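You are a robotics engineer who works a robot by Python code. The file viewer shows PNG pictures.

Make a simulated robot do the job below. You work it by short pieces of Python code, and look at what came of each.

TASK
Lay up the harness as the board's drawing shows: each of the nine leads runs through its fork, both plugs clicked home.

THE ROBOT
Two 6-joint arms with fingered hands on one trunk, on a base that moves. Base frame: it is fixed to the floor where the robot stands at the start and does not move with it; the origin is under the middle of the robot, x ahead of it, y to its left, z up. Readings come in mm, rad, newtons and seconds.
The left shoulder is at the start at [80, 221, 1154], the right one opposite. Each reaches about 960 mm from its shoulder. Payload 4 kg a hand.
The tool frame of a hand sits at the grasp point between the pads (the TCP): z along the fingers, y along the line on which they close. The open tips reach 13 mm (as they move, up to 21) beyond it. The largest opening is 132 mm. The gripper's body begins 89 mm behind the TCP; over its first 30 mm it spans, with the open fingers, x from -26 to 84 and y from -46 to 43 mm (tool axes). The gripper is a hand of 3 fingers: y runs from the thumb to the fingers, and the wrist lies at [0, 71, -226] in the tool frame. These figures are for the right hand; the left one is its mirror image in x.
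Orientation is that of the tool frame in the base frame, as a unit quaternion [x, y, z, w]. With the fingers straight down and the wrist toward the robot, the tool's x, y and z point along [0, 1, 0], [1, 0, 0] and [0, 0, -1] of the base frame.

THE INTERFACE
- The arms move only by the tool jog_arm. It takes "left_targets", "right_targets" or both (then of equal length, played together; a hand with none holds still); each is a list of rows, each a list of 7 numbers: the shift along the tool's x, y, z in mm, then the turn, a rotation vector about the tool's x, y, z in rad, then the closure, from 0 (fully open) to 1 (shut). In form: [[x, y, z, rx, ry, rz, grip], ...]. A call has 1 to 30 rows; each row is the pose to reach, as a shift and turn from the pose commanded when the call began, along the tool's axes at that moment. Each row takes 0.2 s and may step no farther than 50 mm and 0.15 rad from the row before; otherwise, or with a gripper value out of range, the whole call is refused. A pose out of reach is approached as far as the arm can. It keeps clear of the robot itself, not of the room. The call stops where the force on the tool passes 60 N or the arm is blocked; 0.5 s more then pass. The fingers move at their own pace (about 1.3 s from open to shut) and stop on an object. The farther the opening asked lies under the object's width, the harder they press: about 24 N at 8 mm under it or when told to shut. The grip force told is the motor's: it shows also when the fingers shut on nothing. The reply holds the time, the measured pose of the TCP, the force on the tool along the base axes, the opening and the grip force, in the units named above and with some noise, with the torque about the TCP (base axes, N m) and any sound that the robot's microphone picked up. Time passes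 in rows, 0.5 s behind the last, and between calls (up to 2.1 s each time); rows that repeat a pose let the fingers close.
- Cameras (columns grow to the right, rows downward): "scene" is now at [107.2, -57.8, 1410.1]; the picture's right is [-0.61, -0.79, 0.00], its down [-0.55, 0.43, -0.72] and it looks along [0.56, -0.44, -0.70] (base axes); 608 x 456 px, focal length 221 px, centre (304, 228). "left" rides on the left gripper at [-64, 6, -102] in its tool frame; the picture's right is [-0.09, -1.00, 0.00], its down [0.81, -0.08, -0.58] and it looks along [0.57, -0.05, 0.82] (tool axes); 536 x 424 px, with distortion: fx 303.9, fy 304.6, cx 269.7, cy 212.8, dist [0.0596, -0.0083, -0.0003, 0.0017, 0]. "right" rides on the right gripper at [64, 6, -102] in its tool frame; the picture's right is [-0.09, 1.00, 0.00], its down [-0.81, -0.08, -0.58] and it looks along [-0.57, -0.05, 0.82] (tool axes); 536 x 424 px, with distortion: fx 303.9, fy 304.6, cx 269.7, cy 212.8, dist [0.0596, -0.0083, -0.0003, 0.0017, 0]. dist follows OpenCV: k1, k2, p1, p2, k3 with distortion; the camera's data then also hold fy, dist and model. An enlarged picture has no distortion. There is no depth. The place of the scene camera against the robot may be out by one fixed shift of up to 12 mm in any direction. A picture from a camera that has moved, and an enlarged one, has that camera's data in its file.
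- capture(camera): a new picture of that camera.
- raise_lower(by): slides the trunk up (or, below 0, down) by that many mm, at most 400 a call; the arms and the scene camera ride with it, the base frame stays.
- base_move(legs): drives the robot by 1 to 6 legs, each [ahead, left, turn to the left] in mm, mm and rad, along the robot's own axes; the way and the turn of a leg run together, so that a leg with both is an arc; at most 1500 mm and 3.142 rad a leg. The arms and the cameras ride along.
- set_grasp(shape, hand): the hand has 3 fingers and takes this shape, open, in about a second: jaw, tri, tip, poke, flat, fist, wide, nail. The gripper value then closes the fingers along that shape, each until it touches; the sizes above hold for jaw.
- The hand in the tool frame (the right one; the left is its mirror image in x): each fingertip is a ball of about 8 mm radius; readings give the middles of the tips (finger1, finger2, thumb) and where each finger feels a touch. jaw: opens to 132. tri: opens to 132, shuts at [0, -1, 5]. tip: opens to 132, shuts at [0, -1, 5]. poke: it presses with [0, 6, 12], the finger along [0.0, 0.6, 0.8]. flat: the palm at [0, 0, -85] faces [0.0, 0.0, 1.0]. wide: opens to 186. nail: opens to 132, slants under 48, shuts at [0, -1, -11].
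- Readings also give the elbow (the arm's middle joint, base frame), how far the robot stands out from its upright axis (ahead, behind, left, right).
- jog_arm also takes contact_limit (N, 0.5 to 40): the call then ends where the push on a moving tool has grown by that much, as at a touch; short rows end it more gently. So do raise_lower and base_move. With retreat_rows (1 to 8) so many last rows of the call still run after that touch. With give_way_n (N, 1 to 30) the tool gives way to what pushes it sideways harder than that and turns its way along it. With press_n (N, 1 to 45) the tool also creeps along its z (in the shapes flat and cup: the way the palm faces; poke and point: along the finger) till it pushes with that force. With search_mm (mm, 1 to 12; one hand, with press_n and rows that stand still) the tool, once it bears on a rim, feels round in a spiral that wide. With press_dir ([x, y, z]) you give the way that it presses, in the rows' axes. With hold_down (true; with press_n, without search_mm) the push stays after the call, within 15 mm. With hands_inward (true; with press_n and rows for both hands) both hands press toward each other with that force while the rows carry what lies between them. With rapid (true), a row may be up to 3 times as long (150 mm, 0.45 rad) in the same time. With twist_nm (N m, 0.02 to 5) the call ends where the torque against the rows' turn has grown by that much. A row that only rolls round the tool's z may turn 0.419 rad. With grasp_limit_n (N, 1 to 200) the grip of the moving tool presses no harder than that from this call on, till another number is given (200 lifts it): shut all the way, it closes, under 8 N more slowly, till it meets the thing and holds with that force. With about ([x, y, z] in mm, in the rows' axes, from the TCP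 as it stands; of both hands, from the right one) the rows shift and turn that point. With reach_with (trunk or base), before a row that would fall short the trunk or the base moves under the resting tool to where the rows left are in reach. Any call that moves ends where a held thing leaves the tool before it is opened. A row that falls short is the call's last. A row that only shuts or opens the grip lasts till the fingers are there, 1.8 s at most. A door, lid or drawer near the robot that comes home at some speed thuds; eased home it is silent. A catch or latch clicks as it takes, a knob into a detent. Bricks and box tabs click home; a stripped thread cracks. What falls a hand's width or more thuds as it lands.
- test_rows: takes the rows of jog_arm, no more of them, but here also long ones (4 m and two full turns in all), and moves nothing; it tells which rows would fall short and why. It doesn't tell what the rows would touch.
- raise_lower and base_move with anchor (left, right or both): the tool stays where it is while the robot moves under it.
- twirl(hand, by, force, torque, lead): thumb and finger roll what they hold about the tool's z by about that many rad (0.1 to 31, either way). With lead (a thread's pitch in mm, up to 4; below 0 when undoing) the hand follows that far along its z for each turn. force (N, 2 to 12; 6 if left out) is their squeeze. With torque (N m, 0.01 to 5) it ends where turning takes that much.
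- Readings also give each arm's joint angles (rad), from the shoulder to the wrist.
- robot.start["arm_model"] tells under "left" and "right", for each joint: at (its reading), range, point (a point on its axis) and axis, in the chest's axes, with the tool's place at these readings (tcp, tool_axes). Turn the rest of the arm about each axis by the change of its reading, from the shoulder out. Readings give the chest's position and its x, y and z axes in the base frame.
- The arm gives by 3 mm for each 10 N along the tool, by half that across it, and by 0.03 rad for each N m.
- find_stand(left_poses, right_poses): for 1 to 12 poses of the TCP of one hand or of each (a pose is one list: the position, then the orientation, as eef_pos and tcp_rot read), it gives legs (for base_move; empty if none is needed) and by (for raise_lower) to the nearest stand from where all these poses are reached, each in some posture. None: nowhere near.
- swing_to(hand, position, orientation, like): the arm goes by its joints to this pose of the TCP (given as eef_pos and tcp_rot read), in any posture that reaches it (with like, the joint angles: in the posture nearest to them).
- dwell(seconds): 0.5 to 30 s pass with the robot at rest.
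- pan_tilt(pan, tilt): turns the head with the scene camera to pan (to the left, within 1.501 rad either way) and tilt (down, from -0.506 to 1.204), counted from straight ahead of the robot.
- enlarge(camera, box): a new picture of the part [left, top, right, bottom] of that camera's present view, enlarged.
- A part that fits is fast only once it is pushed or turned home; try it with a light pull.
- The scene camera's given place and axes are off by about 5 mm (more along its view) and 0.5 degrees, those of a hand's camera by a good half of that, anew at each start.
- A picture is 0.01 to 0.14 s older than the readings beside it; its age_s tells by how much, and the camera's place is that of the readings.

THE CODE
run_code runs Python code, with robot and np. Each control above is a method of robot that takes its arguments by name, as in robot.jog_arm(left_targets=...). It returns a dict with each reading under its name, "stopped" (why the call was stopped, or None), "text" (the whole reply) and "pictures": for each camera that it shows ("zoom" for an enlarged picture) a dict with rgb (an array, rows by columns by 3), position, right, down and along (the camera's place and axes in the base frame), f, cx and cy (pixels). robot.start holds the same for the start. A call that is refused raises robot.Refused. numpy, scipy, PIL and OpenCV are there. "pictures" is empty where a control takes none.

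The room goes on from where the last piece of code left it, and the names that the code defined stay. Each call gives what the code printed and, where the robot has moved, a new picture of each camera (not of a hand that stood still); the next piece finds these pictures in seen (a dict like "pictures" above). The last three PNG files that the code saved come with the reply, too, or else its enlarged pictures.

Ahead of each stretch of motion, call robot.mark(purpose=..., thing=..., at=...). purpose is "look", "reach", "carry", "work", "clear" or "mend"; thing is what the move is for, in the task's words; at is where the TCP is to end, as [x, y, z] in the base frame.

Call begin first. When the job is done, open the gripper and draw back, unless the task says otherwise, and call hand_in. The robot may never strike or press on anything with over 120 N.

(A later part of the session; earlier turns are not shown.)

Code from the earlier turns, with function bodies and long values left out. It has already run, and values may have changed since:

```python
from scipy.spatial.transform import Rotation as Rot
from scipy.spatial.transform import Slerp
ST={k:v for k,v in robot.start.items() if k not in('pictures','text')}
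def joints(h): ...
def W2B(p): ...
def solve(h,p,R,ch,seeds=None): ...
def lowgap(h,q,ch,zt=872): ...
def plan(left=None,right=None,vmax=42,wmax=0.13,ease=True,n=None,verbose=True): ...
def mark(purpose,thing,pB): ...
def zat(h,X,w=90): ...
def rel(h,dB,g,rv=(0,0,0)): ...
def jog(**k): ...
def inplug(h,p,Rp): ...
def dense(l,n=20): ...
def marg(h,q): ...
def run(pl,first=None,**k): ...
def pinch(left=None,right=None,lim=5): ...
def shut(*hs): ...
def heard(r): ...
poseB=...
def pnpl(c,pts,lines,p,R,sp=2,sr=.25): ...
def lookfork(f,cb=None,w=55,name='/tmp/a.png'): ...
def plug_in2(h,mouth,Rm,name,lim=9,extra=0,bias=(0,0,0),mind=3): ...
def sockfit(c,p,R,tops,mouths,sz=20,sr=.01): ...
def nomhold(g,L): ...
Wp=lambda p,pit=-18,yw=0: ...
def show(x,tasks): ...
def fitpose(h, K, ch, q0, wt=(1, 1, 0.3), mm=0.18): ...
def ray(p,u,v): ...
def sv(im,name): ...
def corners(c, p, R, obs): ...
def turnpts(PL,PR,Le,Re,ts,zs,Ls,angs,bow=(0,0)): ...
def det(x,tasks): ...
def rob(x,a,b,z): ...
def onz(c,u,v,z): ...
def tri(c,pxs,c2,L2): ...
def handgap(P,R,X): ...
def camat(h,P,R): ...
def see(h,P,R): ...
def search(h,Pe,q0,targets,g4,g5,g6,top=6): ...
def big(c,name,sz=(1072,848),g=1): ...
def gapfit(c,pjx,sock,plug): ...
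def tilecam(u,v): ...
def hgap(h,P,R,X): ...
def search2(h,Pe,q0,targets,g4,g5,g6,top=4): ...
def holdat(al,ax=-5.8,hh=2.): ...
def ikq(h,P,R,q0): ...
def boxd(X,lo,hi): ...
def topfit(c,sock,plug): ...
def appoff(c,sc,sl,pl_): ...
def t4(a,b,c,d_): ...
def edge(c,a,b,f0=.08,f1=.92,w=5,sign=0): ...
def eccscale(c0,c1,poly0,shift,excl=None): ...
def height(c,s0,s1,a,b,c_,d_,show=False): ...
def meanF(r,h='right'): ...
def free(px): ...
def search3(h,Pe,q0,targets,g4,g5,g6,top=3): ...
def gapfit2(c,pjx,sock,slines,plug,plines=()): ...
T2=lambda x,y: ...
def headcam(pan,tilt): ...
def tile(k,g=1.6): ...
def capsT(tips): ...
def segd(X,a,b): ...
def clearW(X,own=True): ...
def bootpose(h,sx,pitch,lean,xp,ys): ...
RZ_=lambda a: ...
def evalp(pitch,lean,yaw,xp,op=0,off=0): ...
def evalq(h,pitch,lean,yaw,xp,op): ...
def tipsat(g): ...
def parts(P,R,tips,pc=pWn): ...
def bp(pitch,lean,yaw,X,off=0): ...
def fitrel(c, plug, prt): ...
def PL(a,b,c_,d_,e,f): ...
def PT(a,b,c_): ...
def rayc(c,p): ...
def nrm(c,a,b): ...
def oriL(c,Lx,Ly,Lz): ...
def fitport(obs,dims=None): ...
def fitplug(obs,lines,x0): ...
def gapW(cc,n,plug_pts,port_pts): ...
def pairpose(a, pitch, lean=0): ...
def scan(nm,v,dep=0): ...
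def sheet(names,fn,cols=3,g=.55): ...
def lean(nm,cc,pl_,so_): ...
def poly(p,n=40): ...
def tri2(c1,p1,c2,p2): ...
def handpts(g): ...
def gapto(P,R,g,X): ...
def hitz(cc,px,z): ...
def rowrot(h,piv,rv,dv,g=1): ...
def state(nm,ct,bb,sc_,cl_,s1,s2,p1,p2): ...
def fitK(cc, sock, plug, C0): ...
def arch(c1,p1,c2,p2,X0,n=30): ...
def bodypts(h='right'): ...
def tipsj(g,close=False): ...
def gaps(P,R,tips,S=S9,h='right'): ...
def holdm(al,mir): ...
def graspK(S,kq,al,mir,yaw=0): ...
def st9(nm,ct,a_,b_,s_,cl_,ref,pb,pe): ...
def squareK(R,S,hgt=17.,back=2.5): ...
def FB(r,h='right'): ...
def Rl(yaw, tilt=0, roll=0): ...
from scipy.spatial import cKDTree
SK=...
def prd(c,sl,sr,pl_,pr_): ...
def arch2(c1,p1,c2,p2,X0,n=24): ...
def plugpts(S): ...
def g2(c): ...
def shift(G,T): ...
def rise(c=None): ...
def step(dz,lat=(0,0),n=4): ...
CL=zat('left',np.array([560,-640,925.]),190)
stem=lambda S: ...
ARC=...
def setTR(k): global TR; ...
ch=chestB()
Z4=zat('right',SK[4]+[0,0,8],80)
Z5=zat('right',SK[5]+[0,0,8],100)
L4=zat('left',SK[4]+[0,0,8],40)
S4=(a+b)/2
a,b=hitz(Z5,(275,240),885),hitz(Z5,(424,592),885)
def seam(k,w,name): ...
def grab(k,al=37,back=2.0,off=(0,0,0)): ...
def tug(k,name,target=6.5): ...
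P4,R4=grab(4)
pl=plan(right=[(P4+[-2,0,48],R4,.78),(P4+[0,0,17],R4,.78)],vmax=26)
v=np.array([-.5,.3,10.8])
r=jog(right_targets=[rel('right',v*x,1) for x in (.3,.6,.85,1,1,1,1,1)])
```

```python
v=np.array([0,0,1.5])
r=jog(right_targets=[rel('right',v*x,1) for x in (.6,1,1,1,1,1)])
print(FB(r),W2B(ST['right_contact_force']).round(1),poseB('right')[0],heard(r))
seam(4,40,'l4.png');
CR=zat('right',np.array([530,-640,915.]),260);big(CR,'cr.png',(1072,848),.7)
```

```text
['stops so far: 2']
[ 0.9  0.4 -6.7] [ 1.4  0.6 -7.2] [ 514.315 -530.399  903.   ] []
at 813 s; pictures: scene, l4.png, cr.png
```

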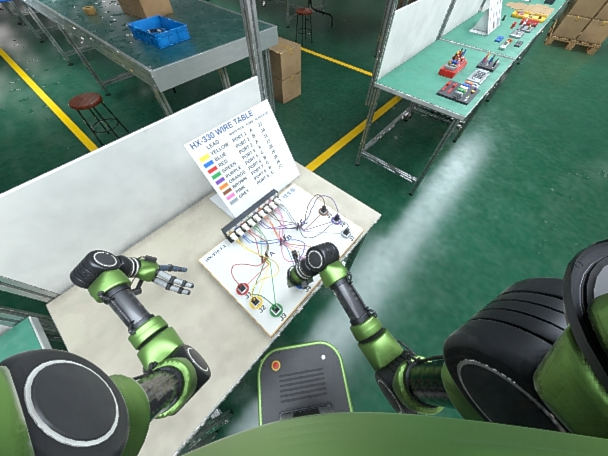

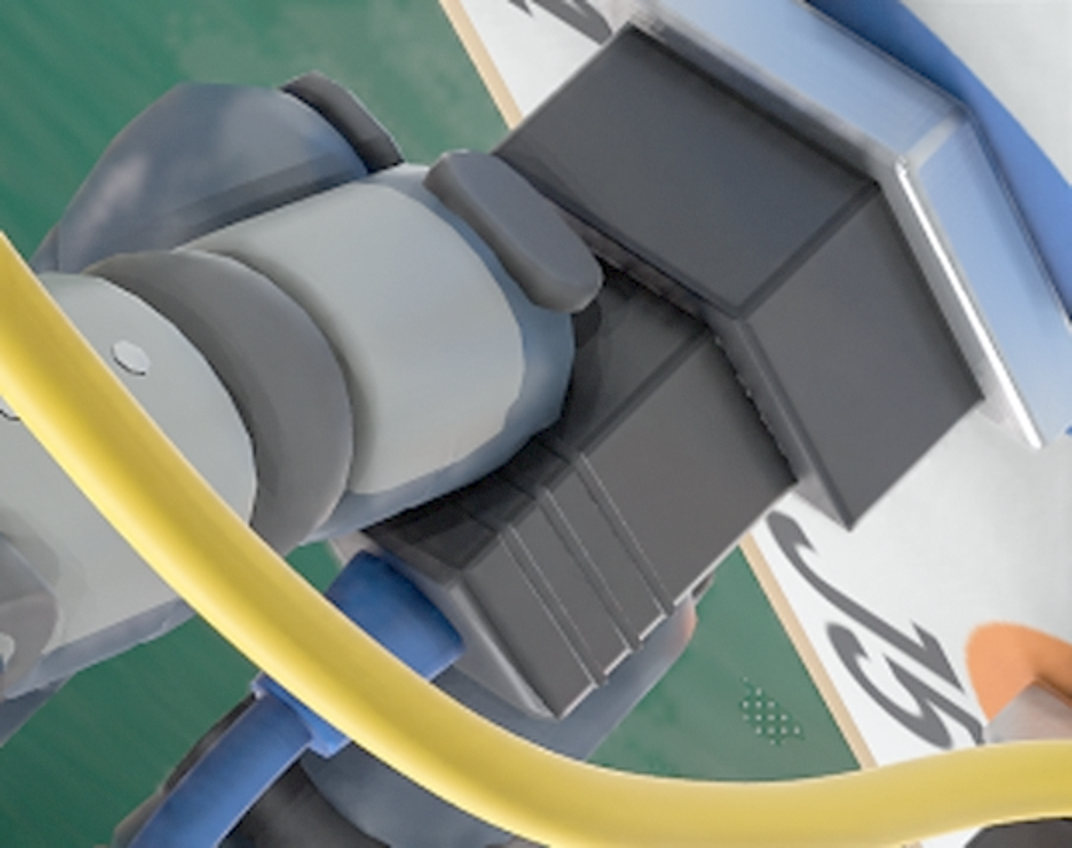

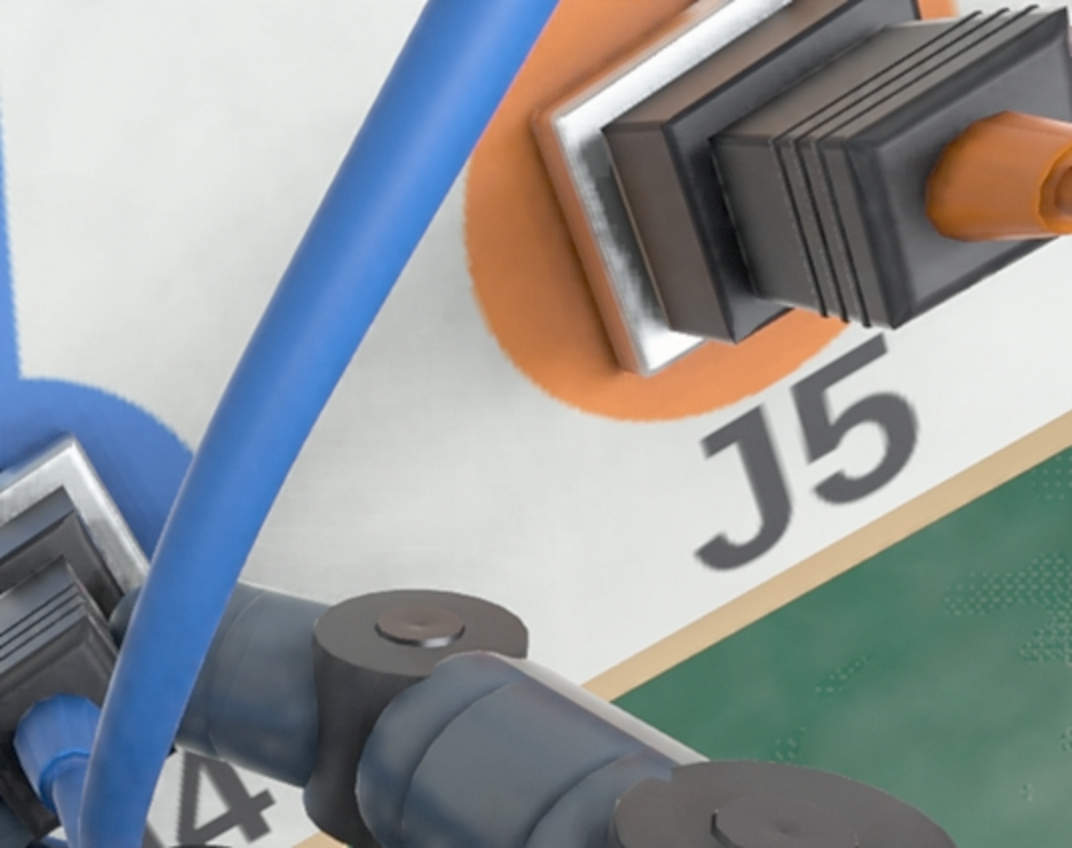

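```python
OR2,e=arch(Z5,[(705,300),(780,318),(880,270),(1000,150),(1060,20)],CL,[(437,315),(405,340),(398,362),(410,373),(470,364),(540,361)],SK[5]+[0,0,31],12);print(np.c_[OR2,e].round(0).tolist())
def grab(k,al=37,kq=0,mir=0,back=2.0,off=(0,0,0)):
    S=SK[k]+off;P_,R_,_=squareK(graspK(S,0,al,0)[1],S,16.8,back);e=P_-S
    if mir: M=np.diag([-1.,1,1]);e=M@e;R_=M@R_@M
    Z_=RZ_(kq*np.pi/2);return S+Z_@e,Z_@R_
def options(k,als=(22,28,37,45)):
    setTR(k);out=[]
    for kq in(-1,0,1,2):
      for mir in(0,1):
        for al in als:
            P_,R_=grab(k,al,kq,mir);q,e=ikq('right',P_,R_,joints('right'))
            if e>2e-3: q,e=solve('right',P_,R_,ch) or (q,1)
            if e>2e-3: continue
            g=[min((round(float(x)),n) for n,x in gaps(P_+[0,0,dz],R_,tipsj(.78),SK[k]).items() if n!='sock') for dz in(0,15,30,45)]
            print(kq,mir,al,g,round(marg('right',q),2),round(lowgap('right',q,ch)),q.round(2))
ARC['orange']=np.r_[ARC['orange'],dense(list(OR2),3)]
options(5)
```

```text
[[519.0, -618.0, 916.0, 0.0], [518.0, -618.0, 921.0, 1.0], [518.0, -617.0, 926.0, 1.0], [519.0, -618.0, 931.0, 0.0], [519.0, -619.0, 933.0, 0.0], [520.0, -620.0, 935.0, 0.0], [520.0, -621.0, 935.0, 0.0], [521.0, -623.0, 936.0, 0.0], [521.0, -624.0, 935.0, 0.0], [522.0, -626.0, 935.0, 0.0], [522.0, -628.0, 933.0, 0.0], [523.0, -630.0, 930.0, 0.0]]
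-1 0 22 [(-8, 'blue'), (-4, 'blue'), (1, 'blue'), (9, 'blue')] 0.23 93 [-0.59 -0.16  1.87 -0.58 -1.11 -2.78]
-1 0 28 [(-5, 'blue'), (-2, 'blue'), (3, 'blue'), (9, 'blue')] 0.15 97 [-0.52 -0.15  1.89 -0.44 -1.12 -2.85]
-1 0 37 [(0, 'blue'), (0, 'blue'), (4, 'blue'), (10, 'blue')] 0.05 100 [-0.42 -0.13  1.9  -0.22 -1.16 -2.95]
-1 1 22 [(-8, 'blue'), (-8, 'blue'), (-9, 'blue'), (-1, 'blue')] 0.39 83 [-0.02  0.08  1.62  0.83 -1.62  2.16]
-1 1 28 [(-9, 'blue'), (-6, 'blue'), (-8, 'blue'), (-2, 'blue')] 0.43 92 [-0.07  0.04  1.69  0.74 -1.58  2.17]
-1 1 37 [(-6, 'blue'), (-4, 'blue'), (-5, 'blue'), (-5, 'blue')] 0.5 100 [-0.14 -0.01  1.78  0.6  -1.51  2.17]
-1 1 45 [(-5, 'blue'), (-3, 'blue'), (-2, 'blue'), (-7, 'blue')] 0.57 100 [-0.22 -0.05  1.84  0.46 -1.44  2.19]
0 0 22 [(9, 'orange'), (1, 'orange'), (-3, 'orange'), (4, 'orange')] 0.4 93 [-0.07 -0.22  1.93  0.81 -1.51  1.34]
0 0 28 [(8, 'blue'), (1, 'orange'), (-3, 'orange'), (5, 'orange')] 0.43 97 [-0.11 -0.17  1.91  0.74 -1.57  1.45]
0 0 37 [(4, 'blue'), (0, 'blue'), (-3, 'orange'), (5, 'orange')] 0.33 100 [-0.16 -0.09  1.86  0.65 -1.68  1.59]
0 0 45 [(-1, 'blue'), (-3, 'blue'), (-3, 'blue'), (3, 'blue')] 0.24 100 [-0.21 -0.01  1.8   0.59 -1.77  1.69]
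2 0 28 [(-8, 'blue'), (-7, 'blue'), (-6, 'blue'), (-1, 'blue')] 0.0 97 [-0.44  0.2   1.5  -0.71 -2.01 -1.63]
2 0 37 [(0, 'blue'), (-1, 'blue'), (0, 'blue'), (4, 'blue')] 0.08 100 [-0.42  0.1   1.65 -0.65 -1.93 -1.58]
2 0 45 [(7, 'blue'), (4, 'blue'), (4, 'blue'), (7, 'blue')] 0.18 100 [-0.4   0.02  1.76 -0.59 -1.83 -1.53]
2 1 22 [(-7, 'orange'), (-8, 'orange'), (1, 'orange'), (11, 'orange')] 0.37 90 [-0.25 -0.31  2.   -0.26 -0.9  -2.32]
2 1 28 [(-7, 'orange'), (-9, 'orange'), (1, 'orange'), (10, 'orange')] 0.42 96 [-0.29 -0.25  1.98 -0.3  -1.04 -2.33]
2 1 37 [(-8, 'orange'), (-9, 'orange'), (0, 'orange'), (9, 'orange')] 0.53 100 [-0.33 -0.16  1.94 -0.35 -1.22 -2.36]
2 1 45 [(-8, 'orange'), (-8, 'orange'), (-1, 'orange'), (8, 'orange')] 0.6 100 [-0.37 -0.08  1.87 -0.4  -1.37 -2.4 ]
at 813 s; pictures: none, as the robot has not moved
```

```python
mark('clear',"blue lead's black plug in J4",poseB('right')[0]+[-15,0,50])
r=jog(right_targets=[rel('right',[.2,0,-2.5],1),rel('right',[.3,-.5,-3.6],1),rel('right',[.3,-.8,-3.4],.78)])
print(poseB('right')[0],W2B(ST['right_contact_force']).round(1))
P0,R0=poseB('right');P5,R5=grab(5,28)
TR={n:cKDTree(v) for n,v in ARC.items()};TR['plugs']=cKDTree(np.concatenate([plugpts(SK[j]) for j in SK]))
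sl=Slerp([0,1],Rot.from_matrix([R0,R5]))
pl=plan(right=[(P0+[-4,-1,16],R0,.78),(P0+[-24,-4,34],sl(.2).as_matrix(),.78),(np.array([472.,-570,942]),sl(.7).as_matrix(),.78),(P5+[-28,1,30],R5,.78),(P5+[-12,0,14],R5,.78)],vmax=24)
for p_,R_,g_ in zip(*pl['right']): print(p_.round(0),{n:round(float(x)) for n,x in gaps(p_,R_,tipsj(g_),SK[5]).items() if x<10})
for t in(1,.66,.33,0): print({n:round(float(x),1) for n,x in gaps(P5+np.array([-12,0,14])*t,R5,tipsj(.78),SK[5]).items() if x<10})
```

```text
['stops so far: 2']
[ 515.045 -531.743  900.7  ] [0.4 0.2 0.5]
right rows 8 ikerr 0.000 marg 0.33 dq 0.10 low 108 qend [-0.08 -0.2   1.98  0.74 -1.62  1.46]
armgap 285
[ 513. -532.  912.] {'plugs': 3}
[ 499. -534.  930.] {}
[ 482. -544.  939.] {}
[ 473. -565.  942.] {}
[ 475. -588.  940.] {}
[ 485. -608.  934.] {}
[ 497. -610.  923.] {}
[ 503. -610.  917.] {'plugs': 6}
{'plugs': 5.6}
{'plugs': 1.4}
{'blue': 8.6, 'orange': 9.1, 'plugs': -0.3}
{'blue': 7.5, 'orange': 8.5, 'plugs': 0.2, 'sock': 8.9}
at 815 s; pictures: scene, right
```

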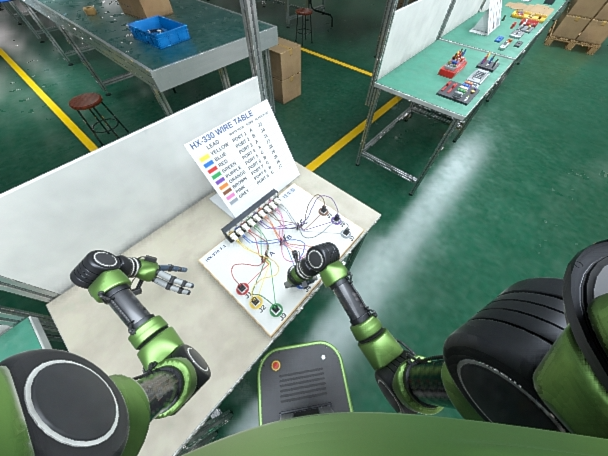

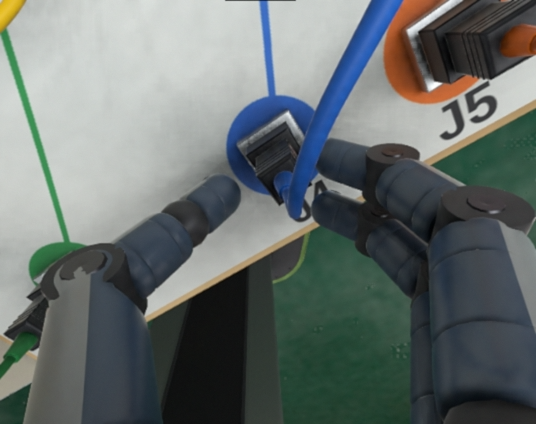

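```python
mark('reach',"orange lead's black plug in J5",P5)
r=run(pl);print(poseB('right')[0])
Z5=zat('right',SK[5]+[0,0,13],170);big(Z5,'r5.png',(1072,848),.6)
seam(4,40,'l4.png');L5=seam(5,34,'l5.png')
```

```text
['stops so far: 2']
[ 505.353 -609.375  916.5  ]
at 817 s; pictures: scene, right, r5.png, l4.png, l5.png
```

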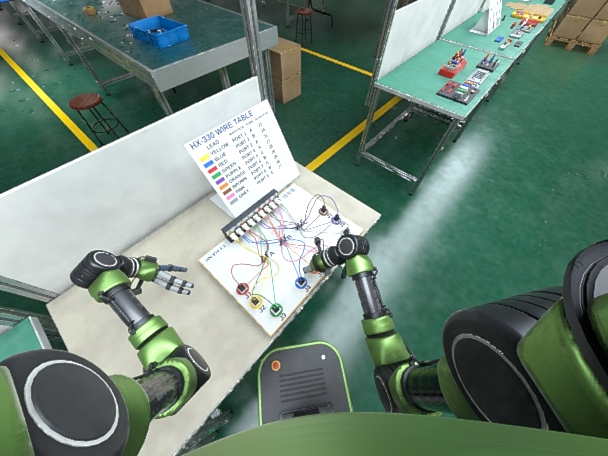

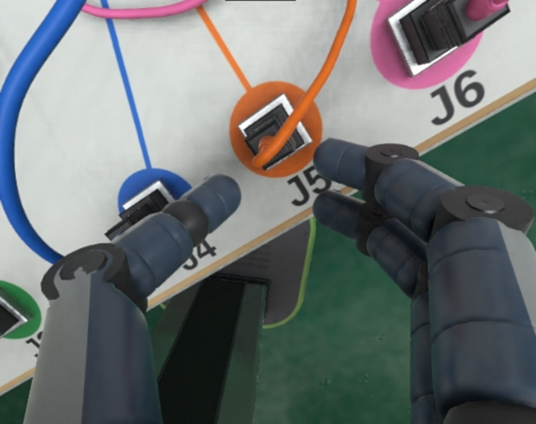

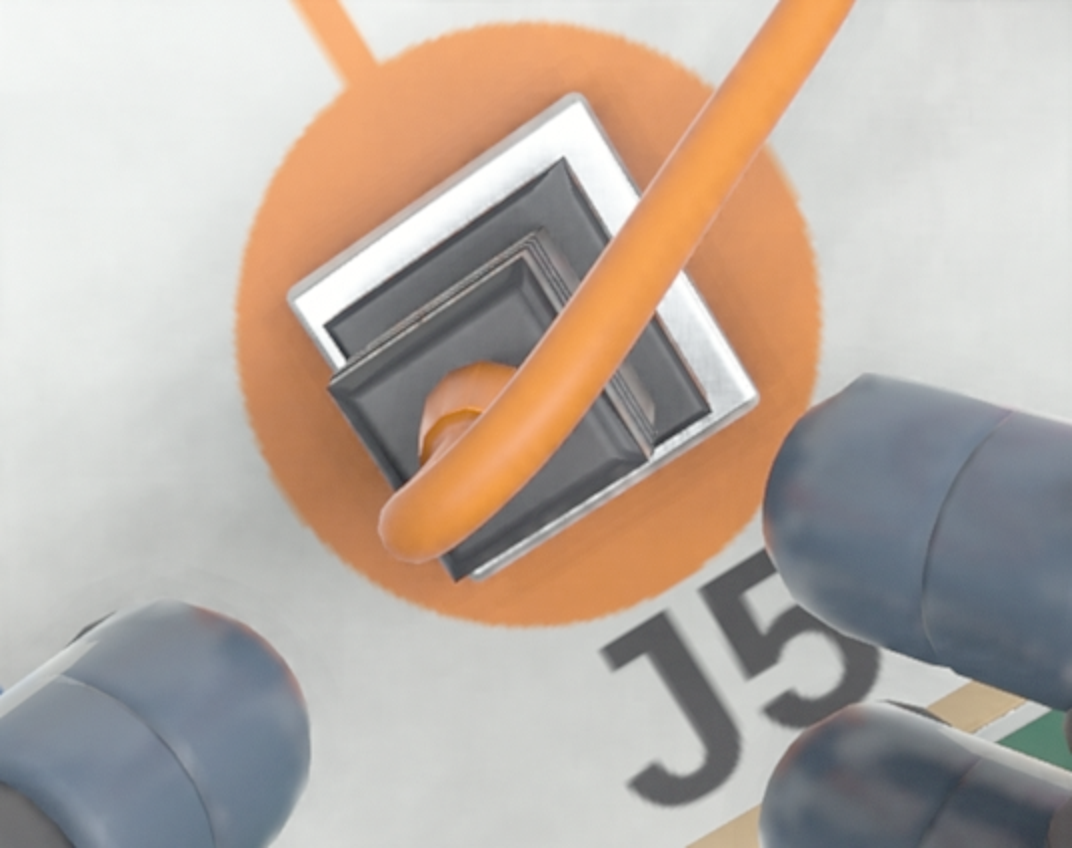

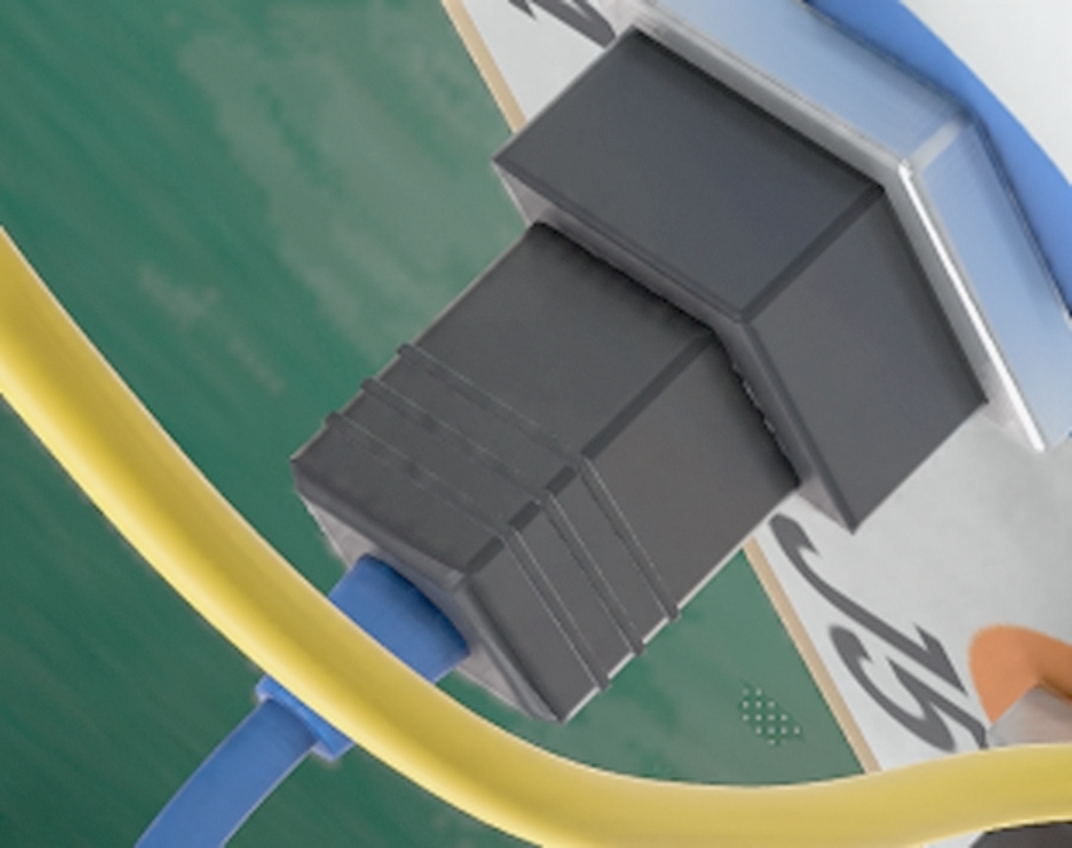

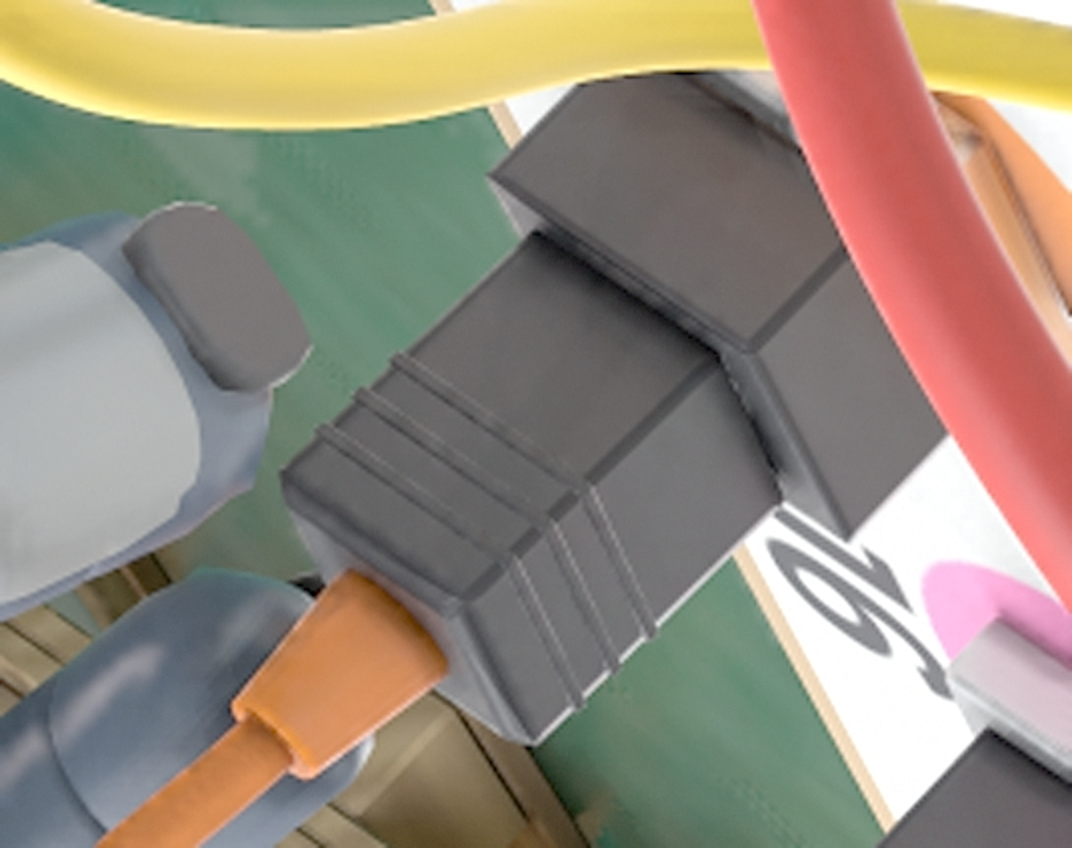

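```python
a,b=hitz(Z5,(325,325),885),hitz(Z5,(710,411),885);print((a+b)/2,SK[5],np.linalg.norm(a-b));SK[5]=(a+b)/2
def tug(k,name,target=6.2):
    r=jog(right_targets=[[0,0,0,0,0,0,1]]*2);f=FB(r);print('pinched',f)
    mark('work',name+', light pull',poseB('right')[0]+[0,0,1])
    v=np.array([np.clip(.6*(f[0]+.15*f[2]),-1.5,1.5),np.clip(.4*f[1],-1.5,1.5),(target+f[2])/2.3]);print(v.round(1))
    r=jog(right_targets=[rel('right',v*[1,1,x],1) for x in (.5,1,1,1,1,1)])
    f=FB(r);print('pull',f,W2B(ST['right_contact_force']).round(1),poseB('right')[0].round(1),heard(r));return f
P5,R5=grab(5,28,off=(0,.3,0))
r=pinch(right=(P5,R5))
if not r['stopped']:
    r=shut('right');inplug('right',SK[5],np.eye(3));seam(5,34,'l0.png')
    tug(5,"orange lead's black plug in J5")
seam(5,34,'l5.png');
```

```text
[ 521.803 -617.519  885.   ] [ 519.214 -618.319  885.   ] 29.205158664650728
['stops so far: 2']
t 818.2 right [ 514.7 -608.7  903.6] F [ 0.1 -0.2  0.1] w 30.0 gf 0.1 tips [[11.7, 23.2, 5.3], [-11.5, 22.1, 5.1], [-0.3, -23.6, 4.1]] []
['stops so far: 2']
t 820.0 right [ 513.7 -607.8  902.8] F [-0.8 -1.6 -0.1] w 4.8 gf 10.7 tips [[11.9, 19.6, 4.8], [-11.7, 0.8, 3.3], [-0.2, -6.0, 3.1]] [('right_touch', [[9.1, 14.1, 5.8], None, [-0.6, -2.2, 2.5]])]
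right tips [[-6.3, -13.6, 15.8], [-17.7, 14.0, 11.7], [-4.8, 14.7, 14.8]] touch [[-5.8, -7.6, 14.2], None, [-7.0, 11.6, 15.3]]
['stops so far: 2']
pinched [ 0.2 -1.4  0.1]
[ 0.1 -0.6  2.7]
['stops so far: 2']
pull [ 0.9 -0.6 -5.1] [ 2.  -0.2 -6.8] [ 515.6 -608.8  903.5] []
at 822 s; pictures: scene, right, l0.png, l5.png
```

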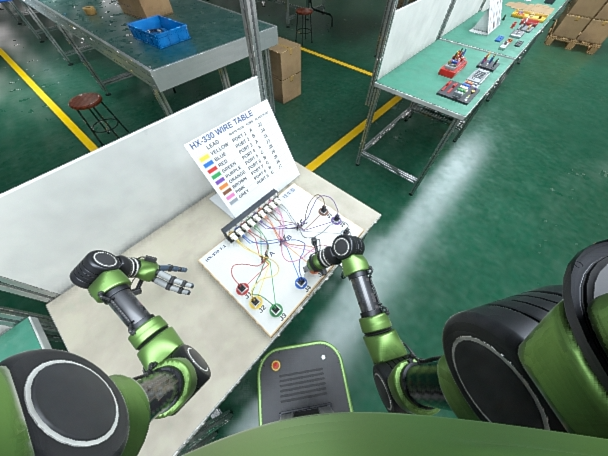

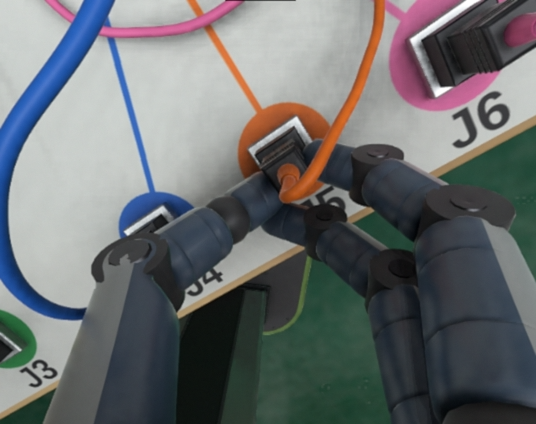

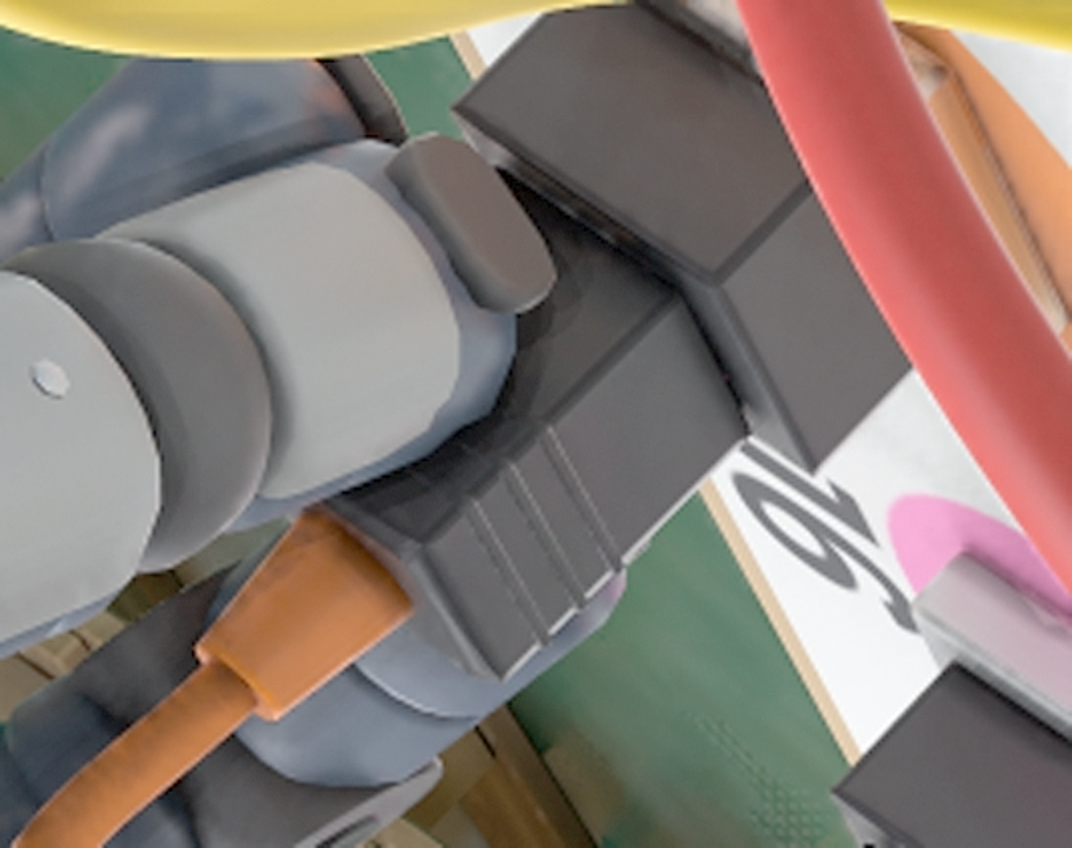

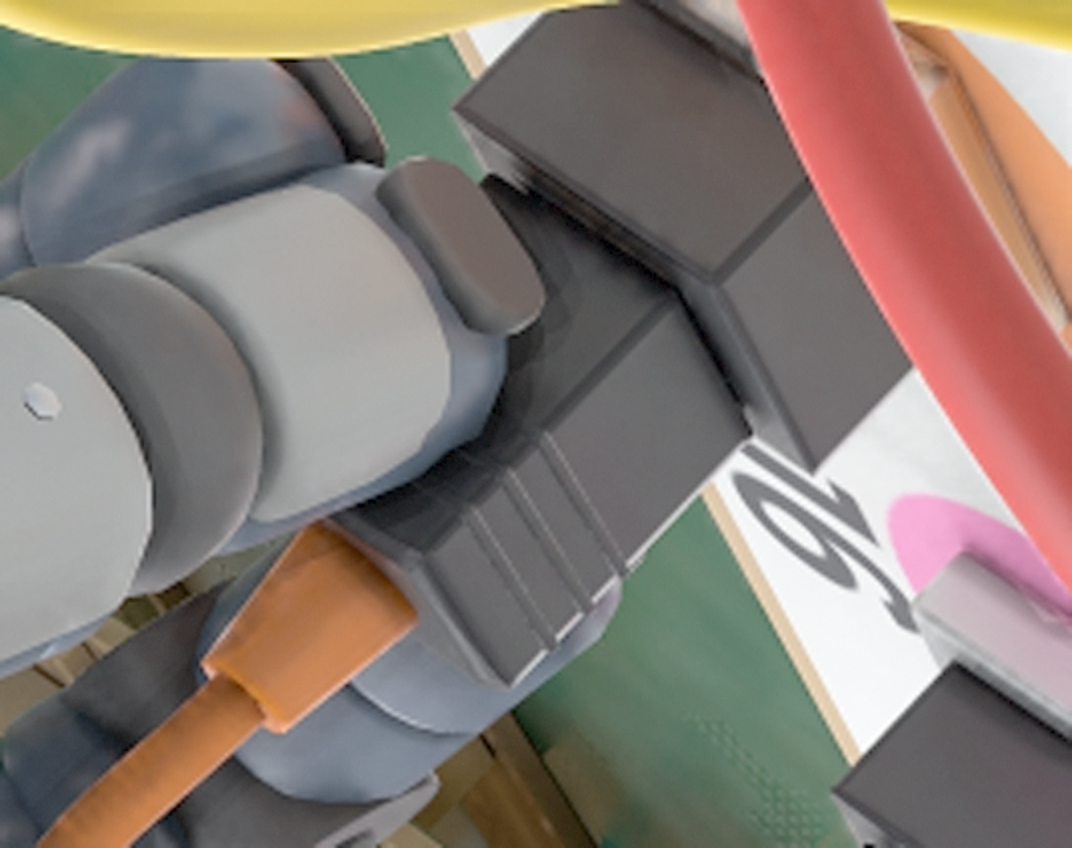

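```python
r=jog(right_targets=[rel('right',[-.3,0,.3],1)]*5)
print(FB(r),W2B(ST['right_contact_force']).round(1),poseB('right')[0],heard(r))
seam(5,34,'l5.png');
L6=seam(6,32,'l6.png');Z6=zat('right',SK[6]+[0,0,8],130);big(Z6,'r6.png',(1072,848),.6)
```

```text
['stops so far: 2']
[ 1.1 -0.7 -6.6] [ 0.7 -1.3 -6.1] [ 514.087 -609.185  905.3  ] []
at 823 s; pictures: scene, l5.png, l6.png, r6.png
```

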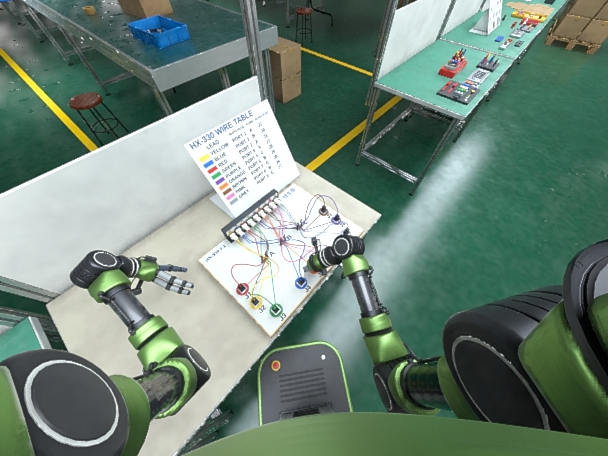

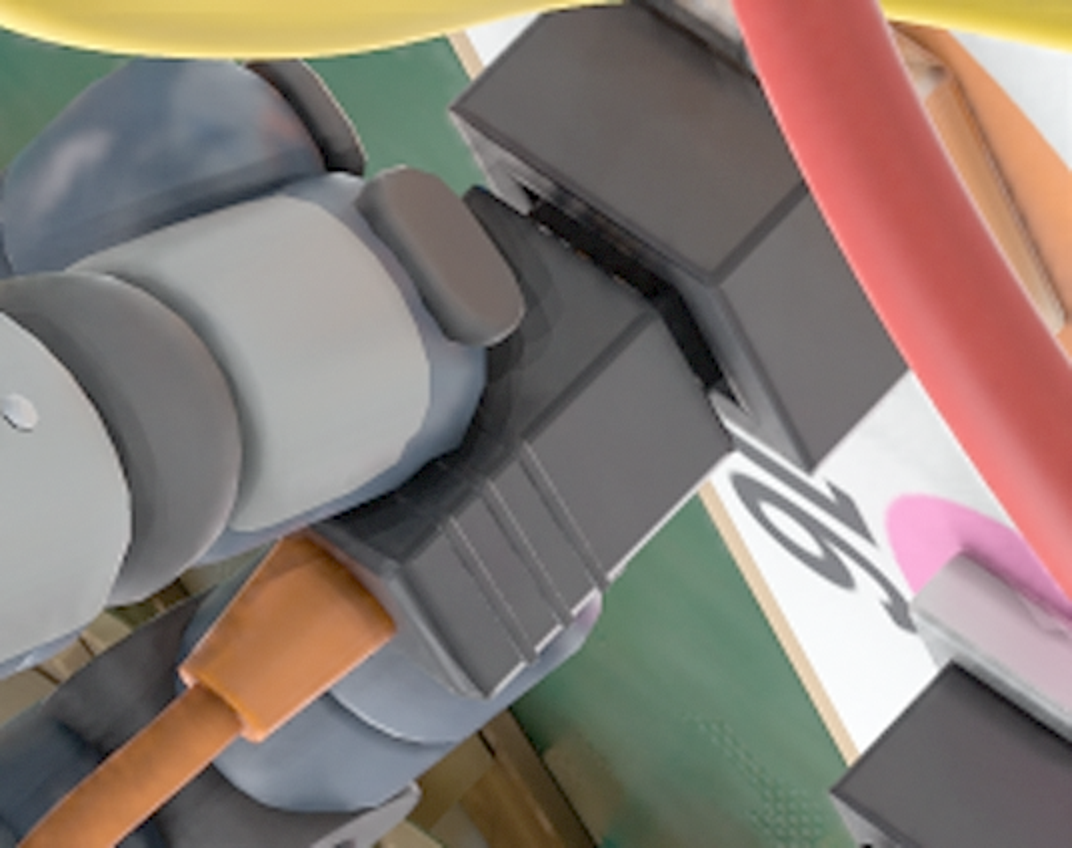

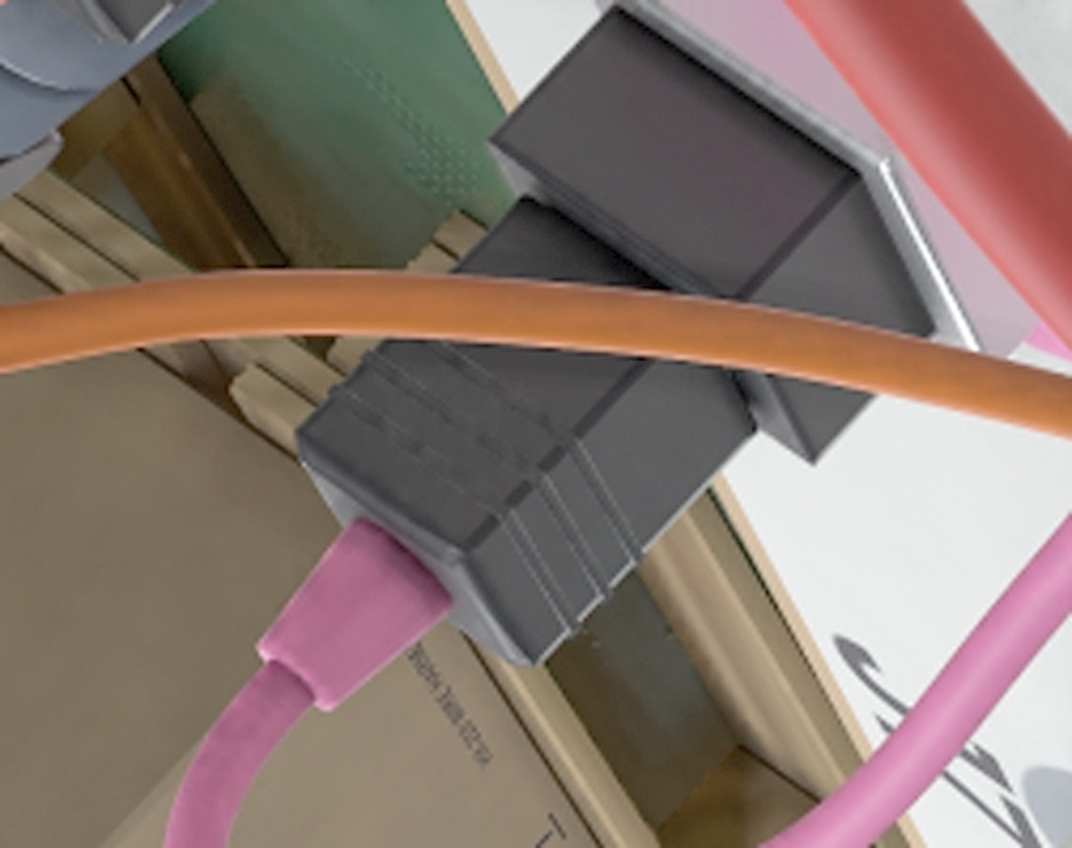

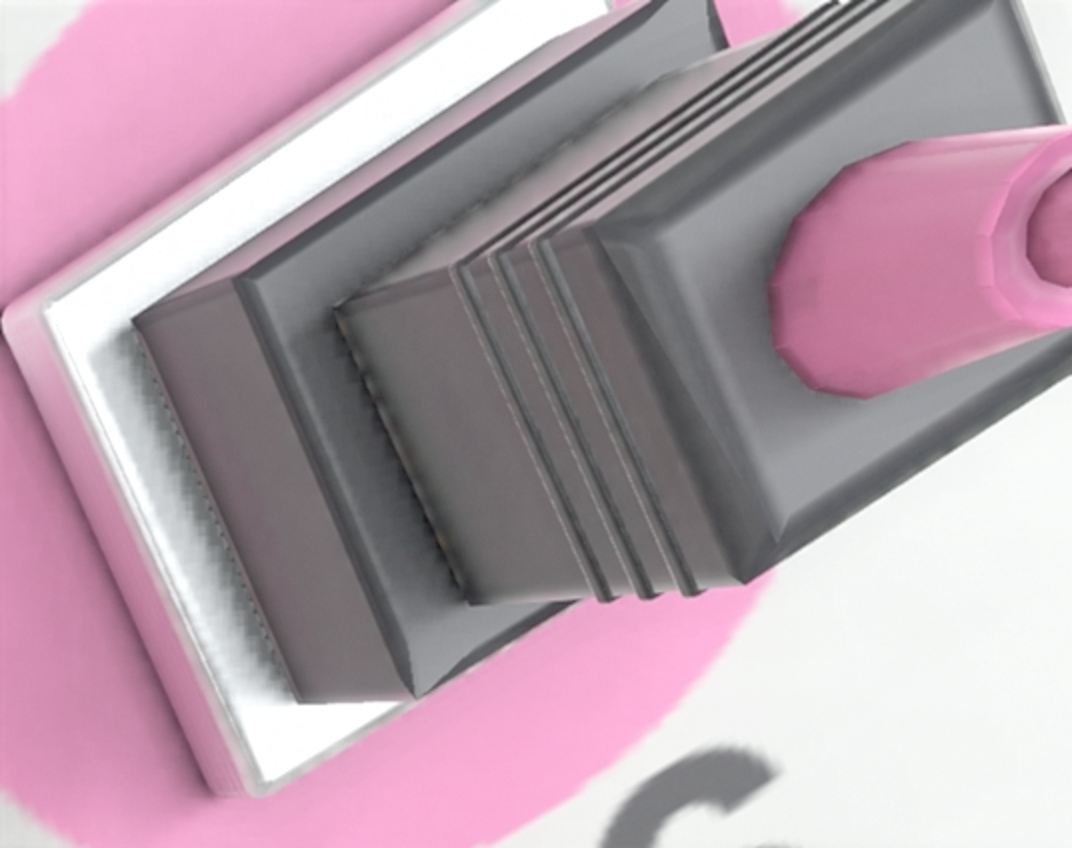

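```python
mark('mend',"orange lead's black plug in J5",poseB('right')[0]+[0,0,5])
for i in range(3):
    r=jog(right_targets=[rel('right',[0,-.2 if i==0 else 0,1.6],1)]*3)
    print(FB(r),W2B(ST['right_contact_force']).round(1),poseB('right')[0],heard(r))
    if heard(r): break
seam(5,40,'l5.png');
Z5=zat('right',SK[5]+[0,0,10],150);big(Z5,'r5.png',(1072,848),.6)
```

```text
['stops so far: 2']
[ 1.1 -0.6 -7.2] [ 0.3 -0.4 -7.5] [ 515.948 -609.447  905.3  ] []
['heard: pop', 'stops so far: 2']
[-0.2  0.1 -3. ] [-0.7  1.2  1.9] [ 513.933 -609.024  909.5  ] ['heard: pop']
at 825 s; pictures: scene, right, l5.png, r5.png
```

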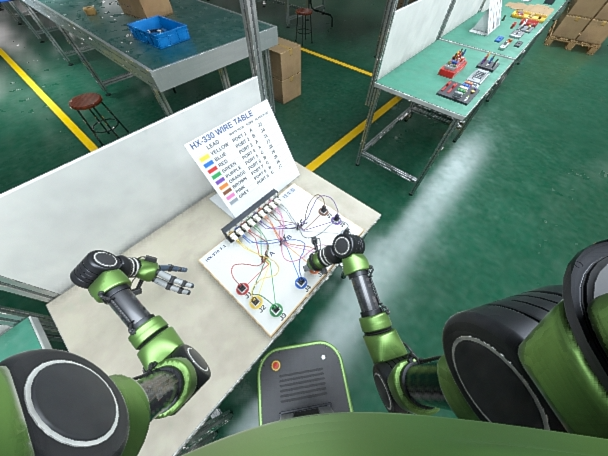

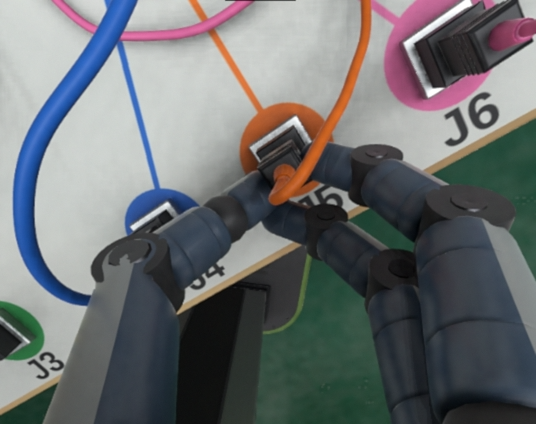

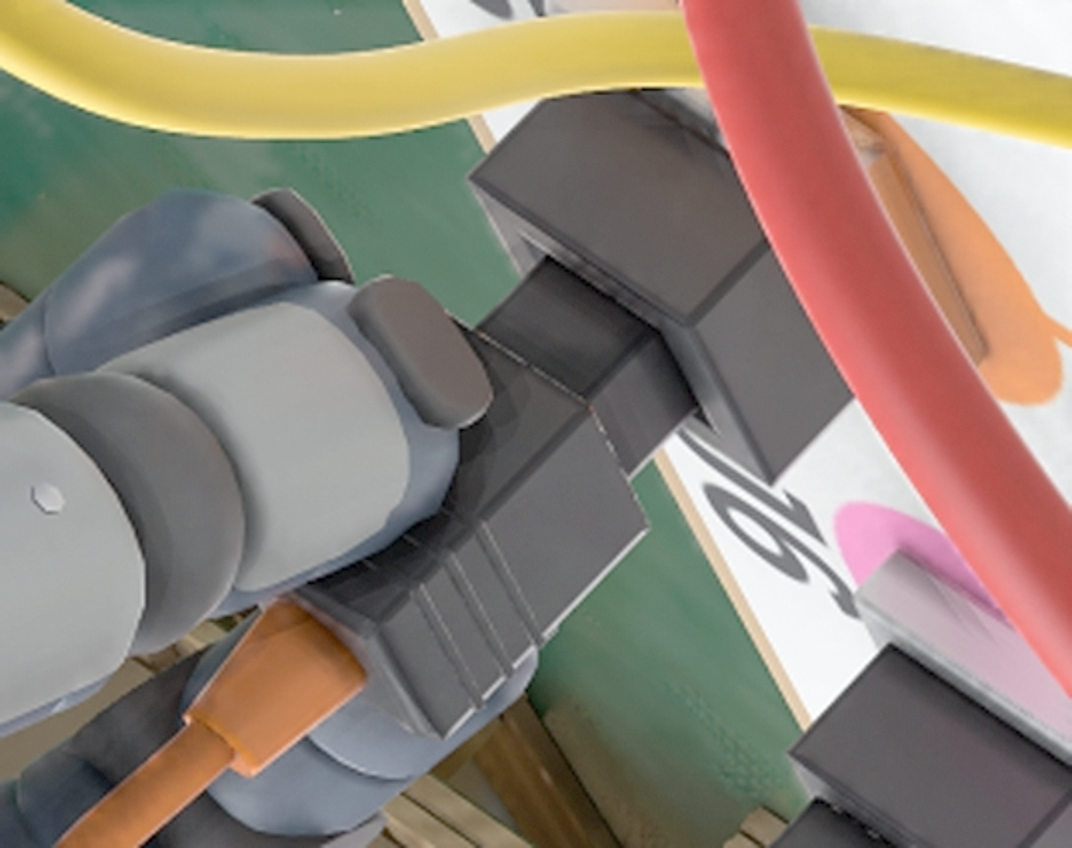

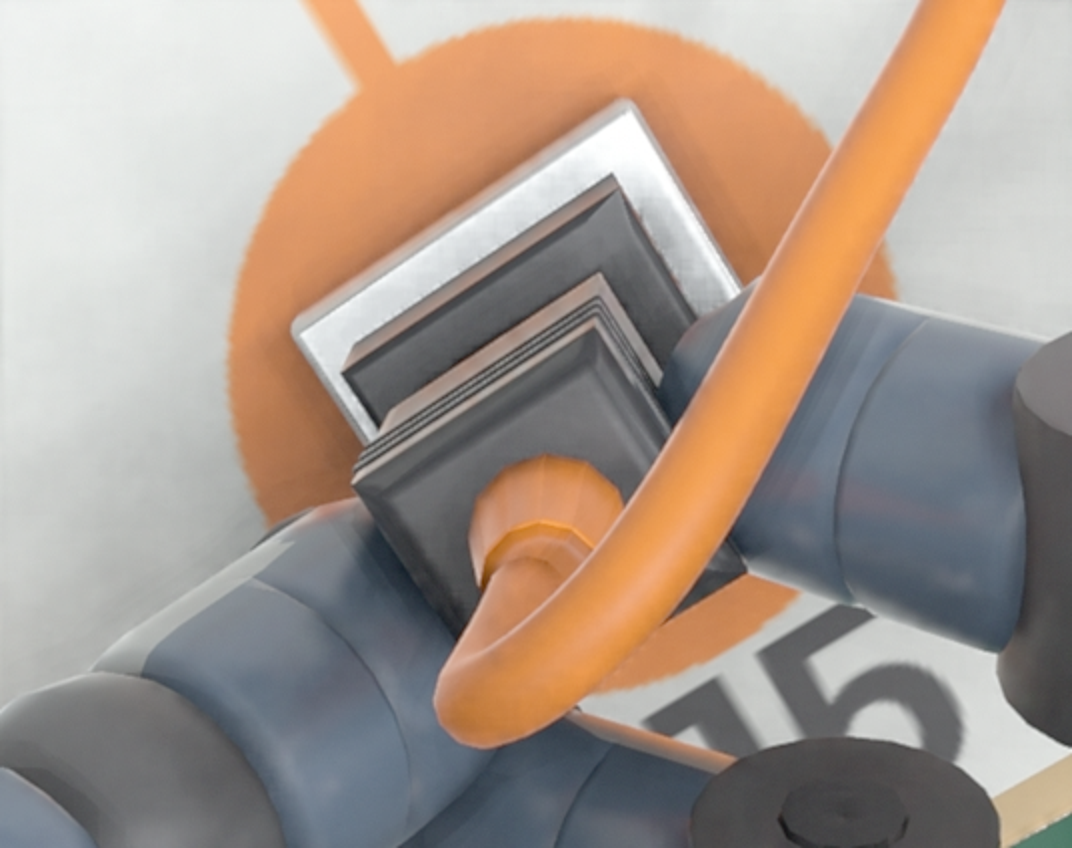

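```python
mark('work',"orange lead's black plug in J5",poseB('right')[0]+[0,0,-8])
s=np.array([.3,0,0])
r=jog(right_targets=[rel('right',s+np.array([0,0,-z]),1) for z in (2,4.5,7,9.5,12,14.2,14.2,14.2)],contact_limit=20)
f=W2B(ST['right_contact_force']);print(r['stopped'],poseB('right')[0],heard(r),f.round(1));seam(5,34,'l0.png')
if heard(r):
    mark('work',"orange lead's black plug in J5, light pull",poseB('right')[0]+[0,0,3])
    v=np.array([-.6,0,(f[2]+4.5)/2.0]);print(v)
    r=jog(right_targets=[rel('right',v*x,1) for x in (.3,.6,.85,1,1,1,1,1)])
    print(FB(r),W2B(ST['right_contact_force']).round(1),poseB('right')[0],heard(r))
seam(5,34,'l5.png');
```

```text
['heard: snap', 'stops so far: 2']
None [ 514.668 -608.692  900.5  ] ['heard: snap'] [-0.3  0.4 12.9]
[-0.6  0.   8.7]
['stops so far: 2']
[ 1.4 -0.6 -2.6] [ 2.1  0.6 -3.3] [ 514.331 -609.633  903.7  ] []
at 829 s; pictures: scene, right, l0.png, l5.png
```

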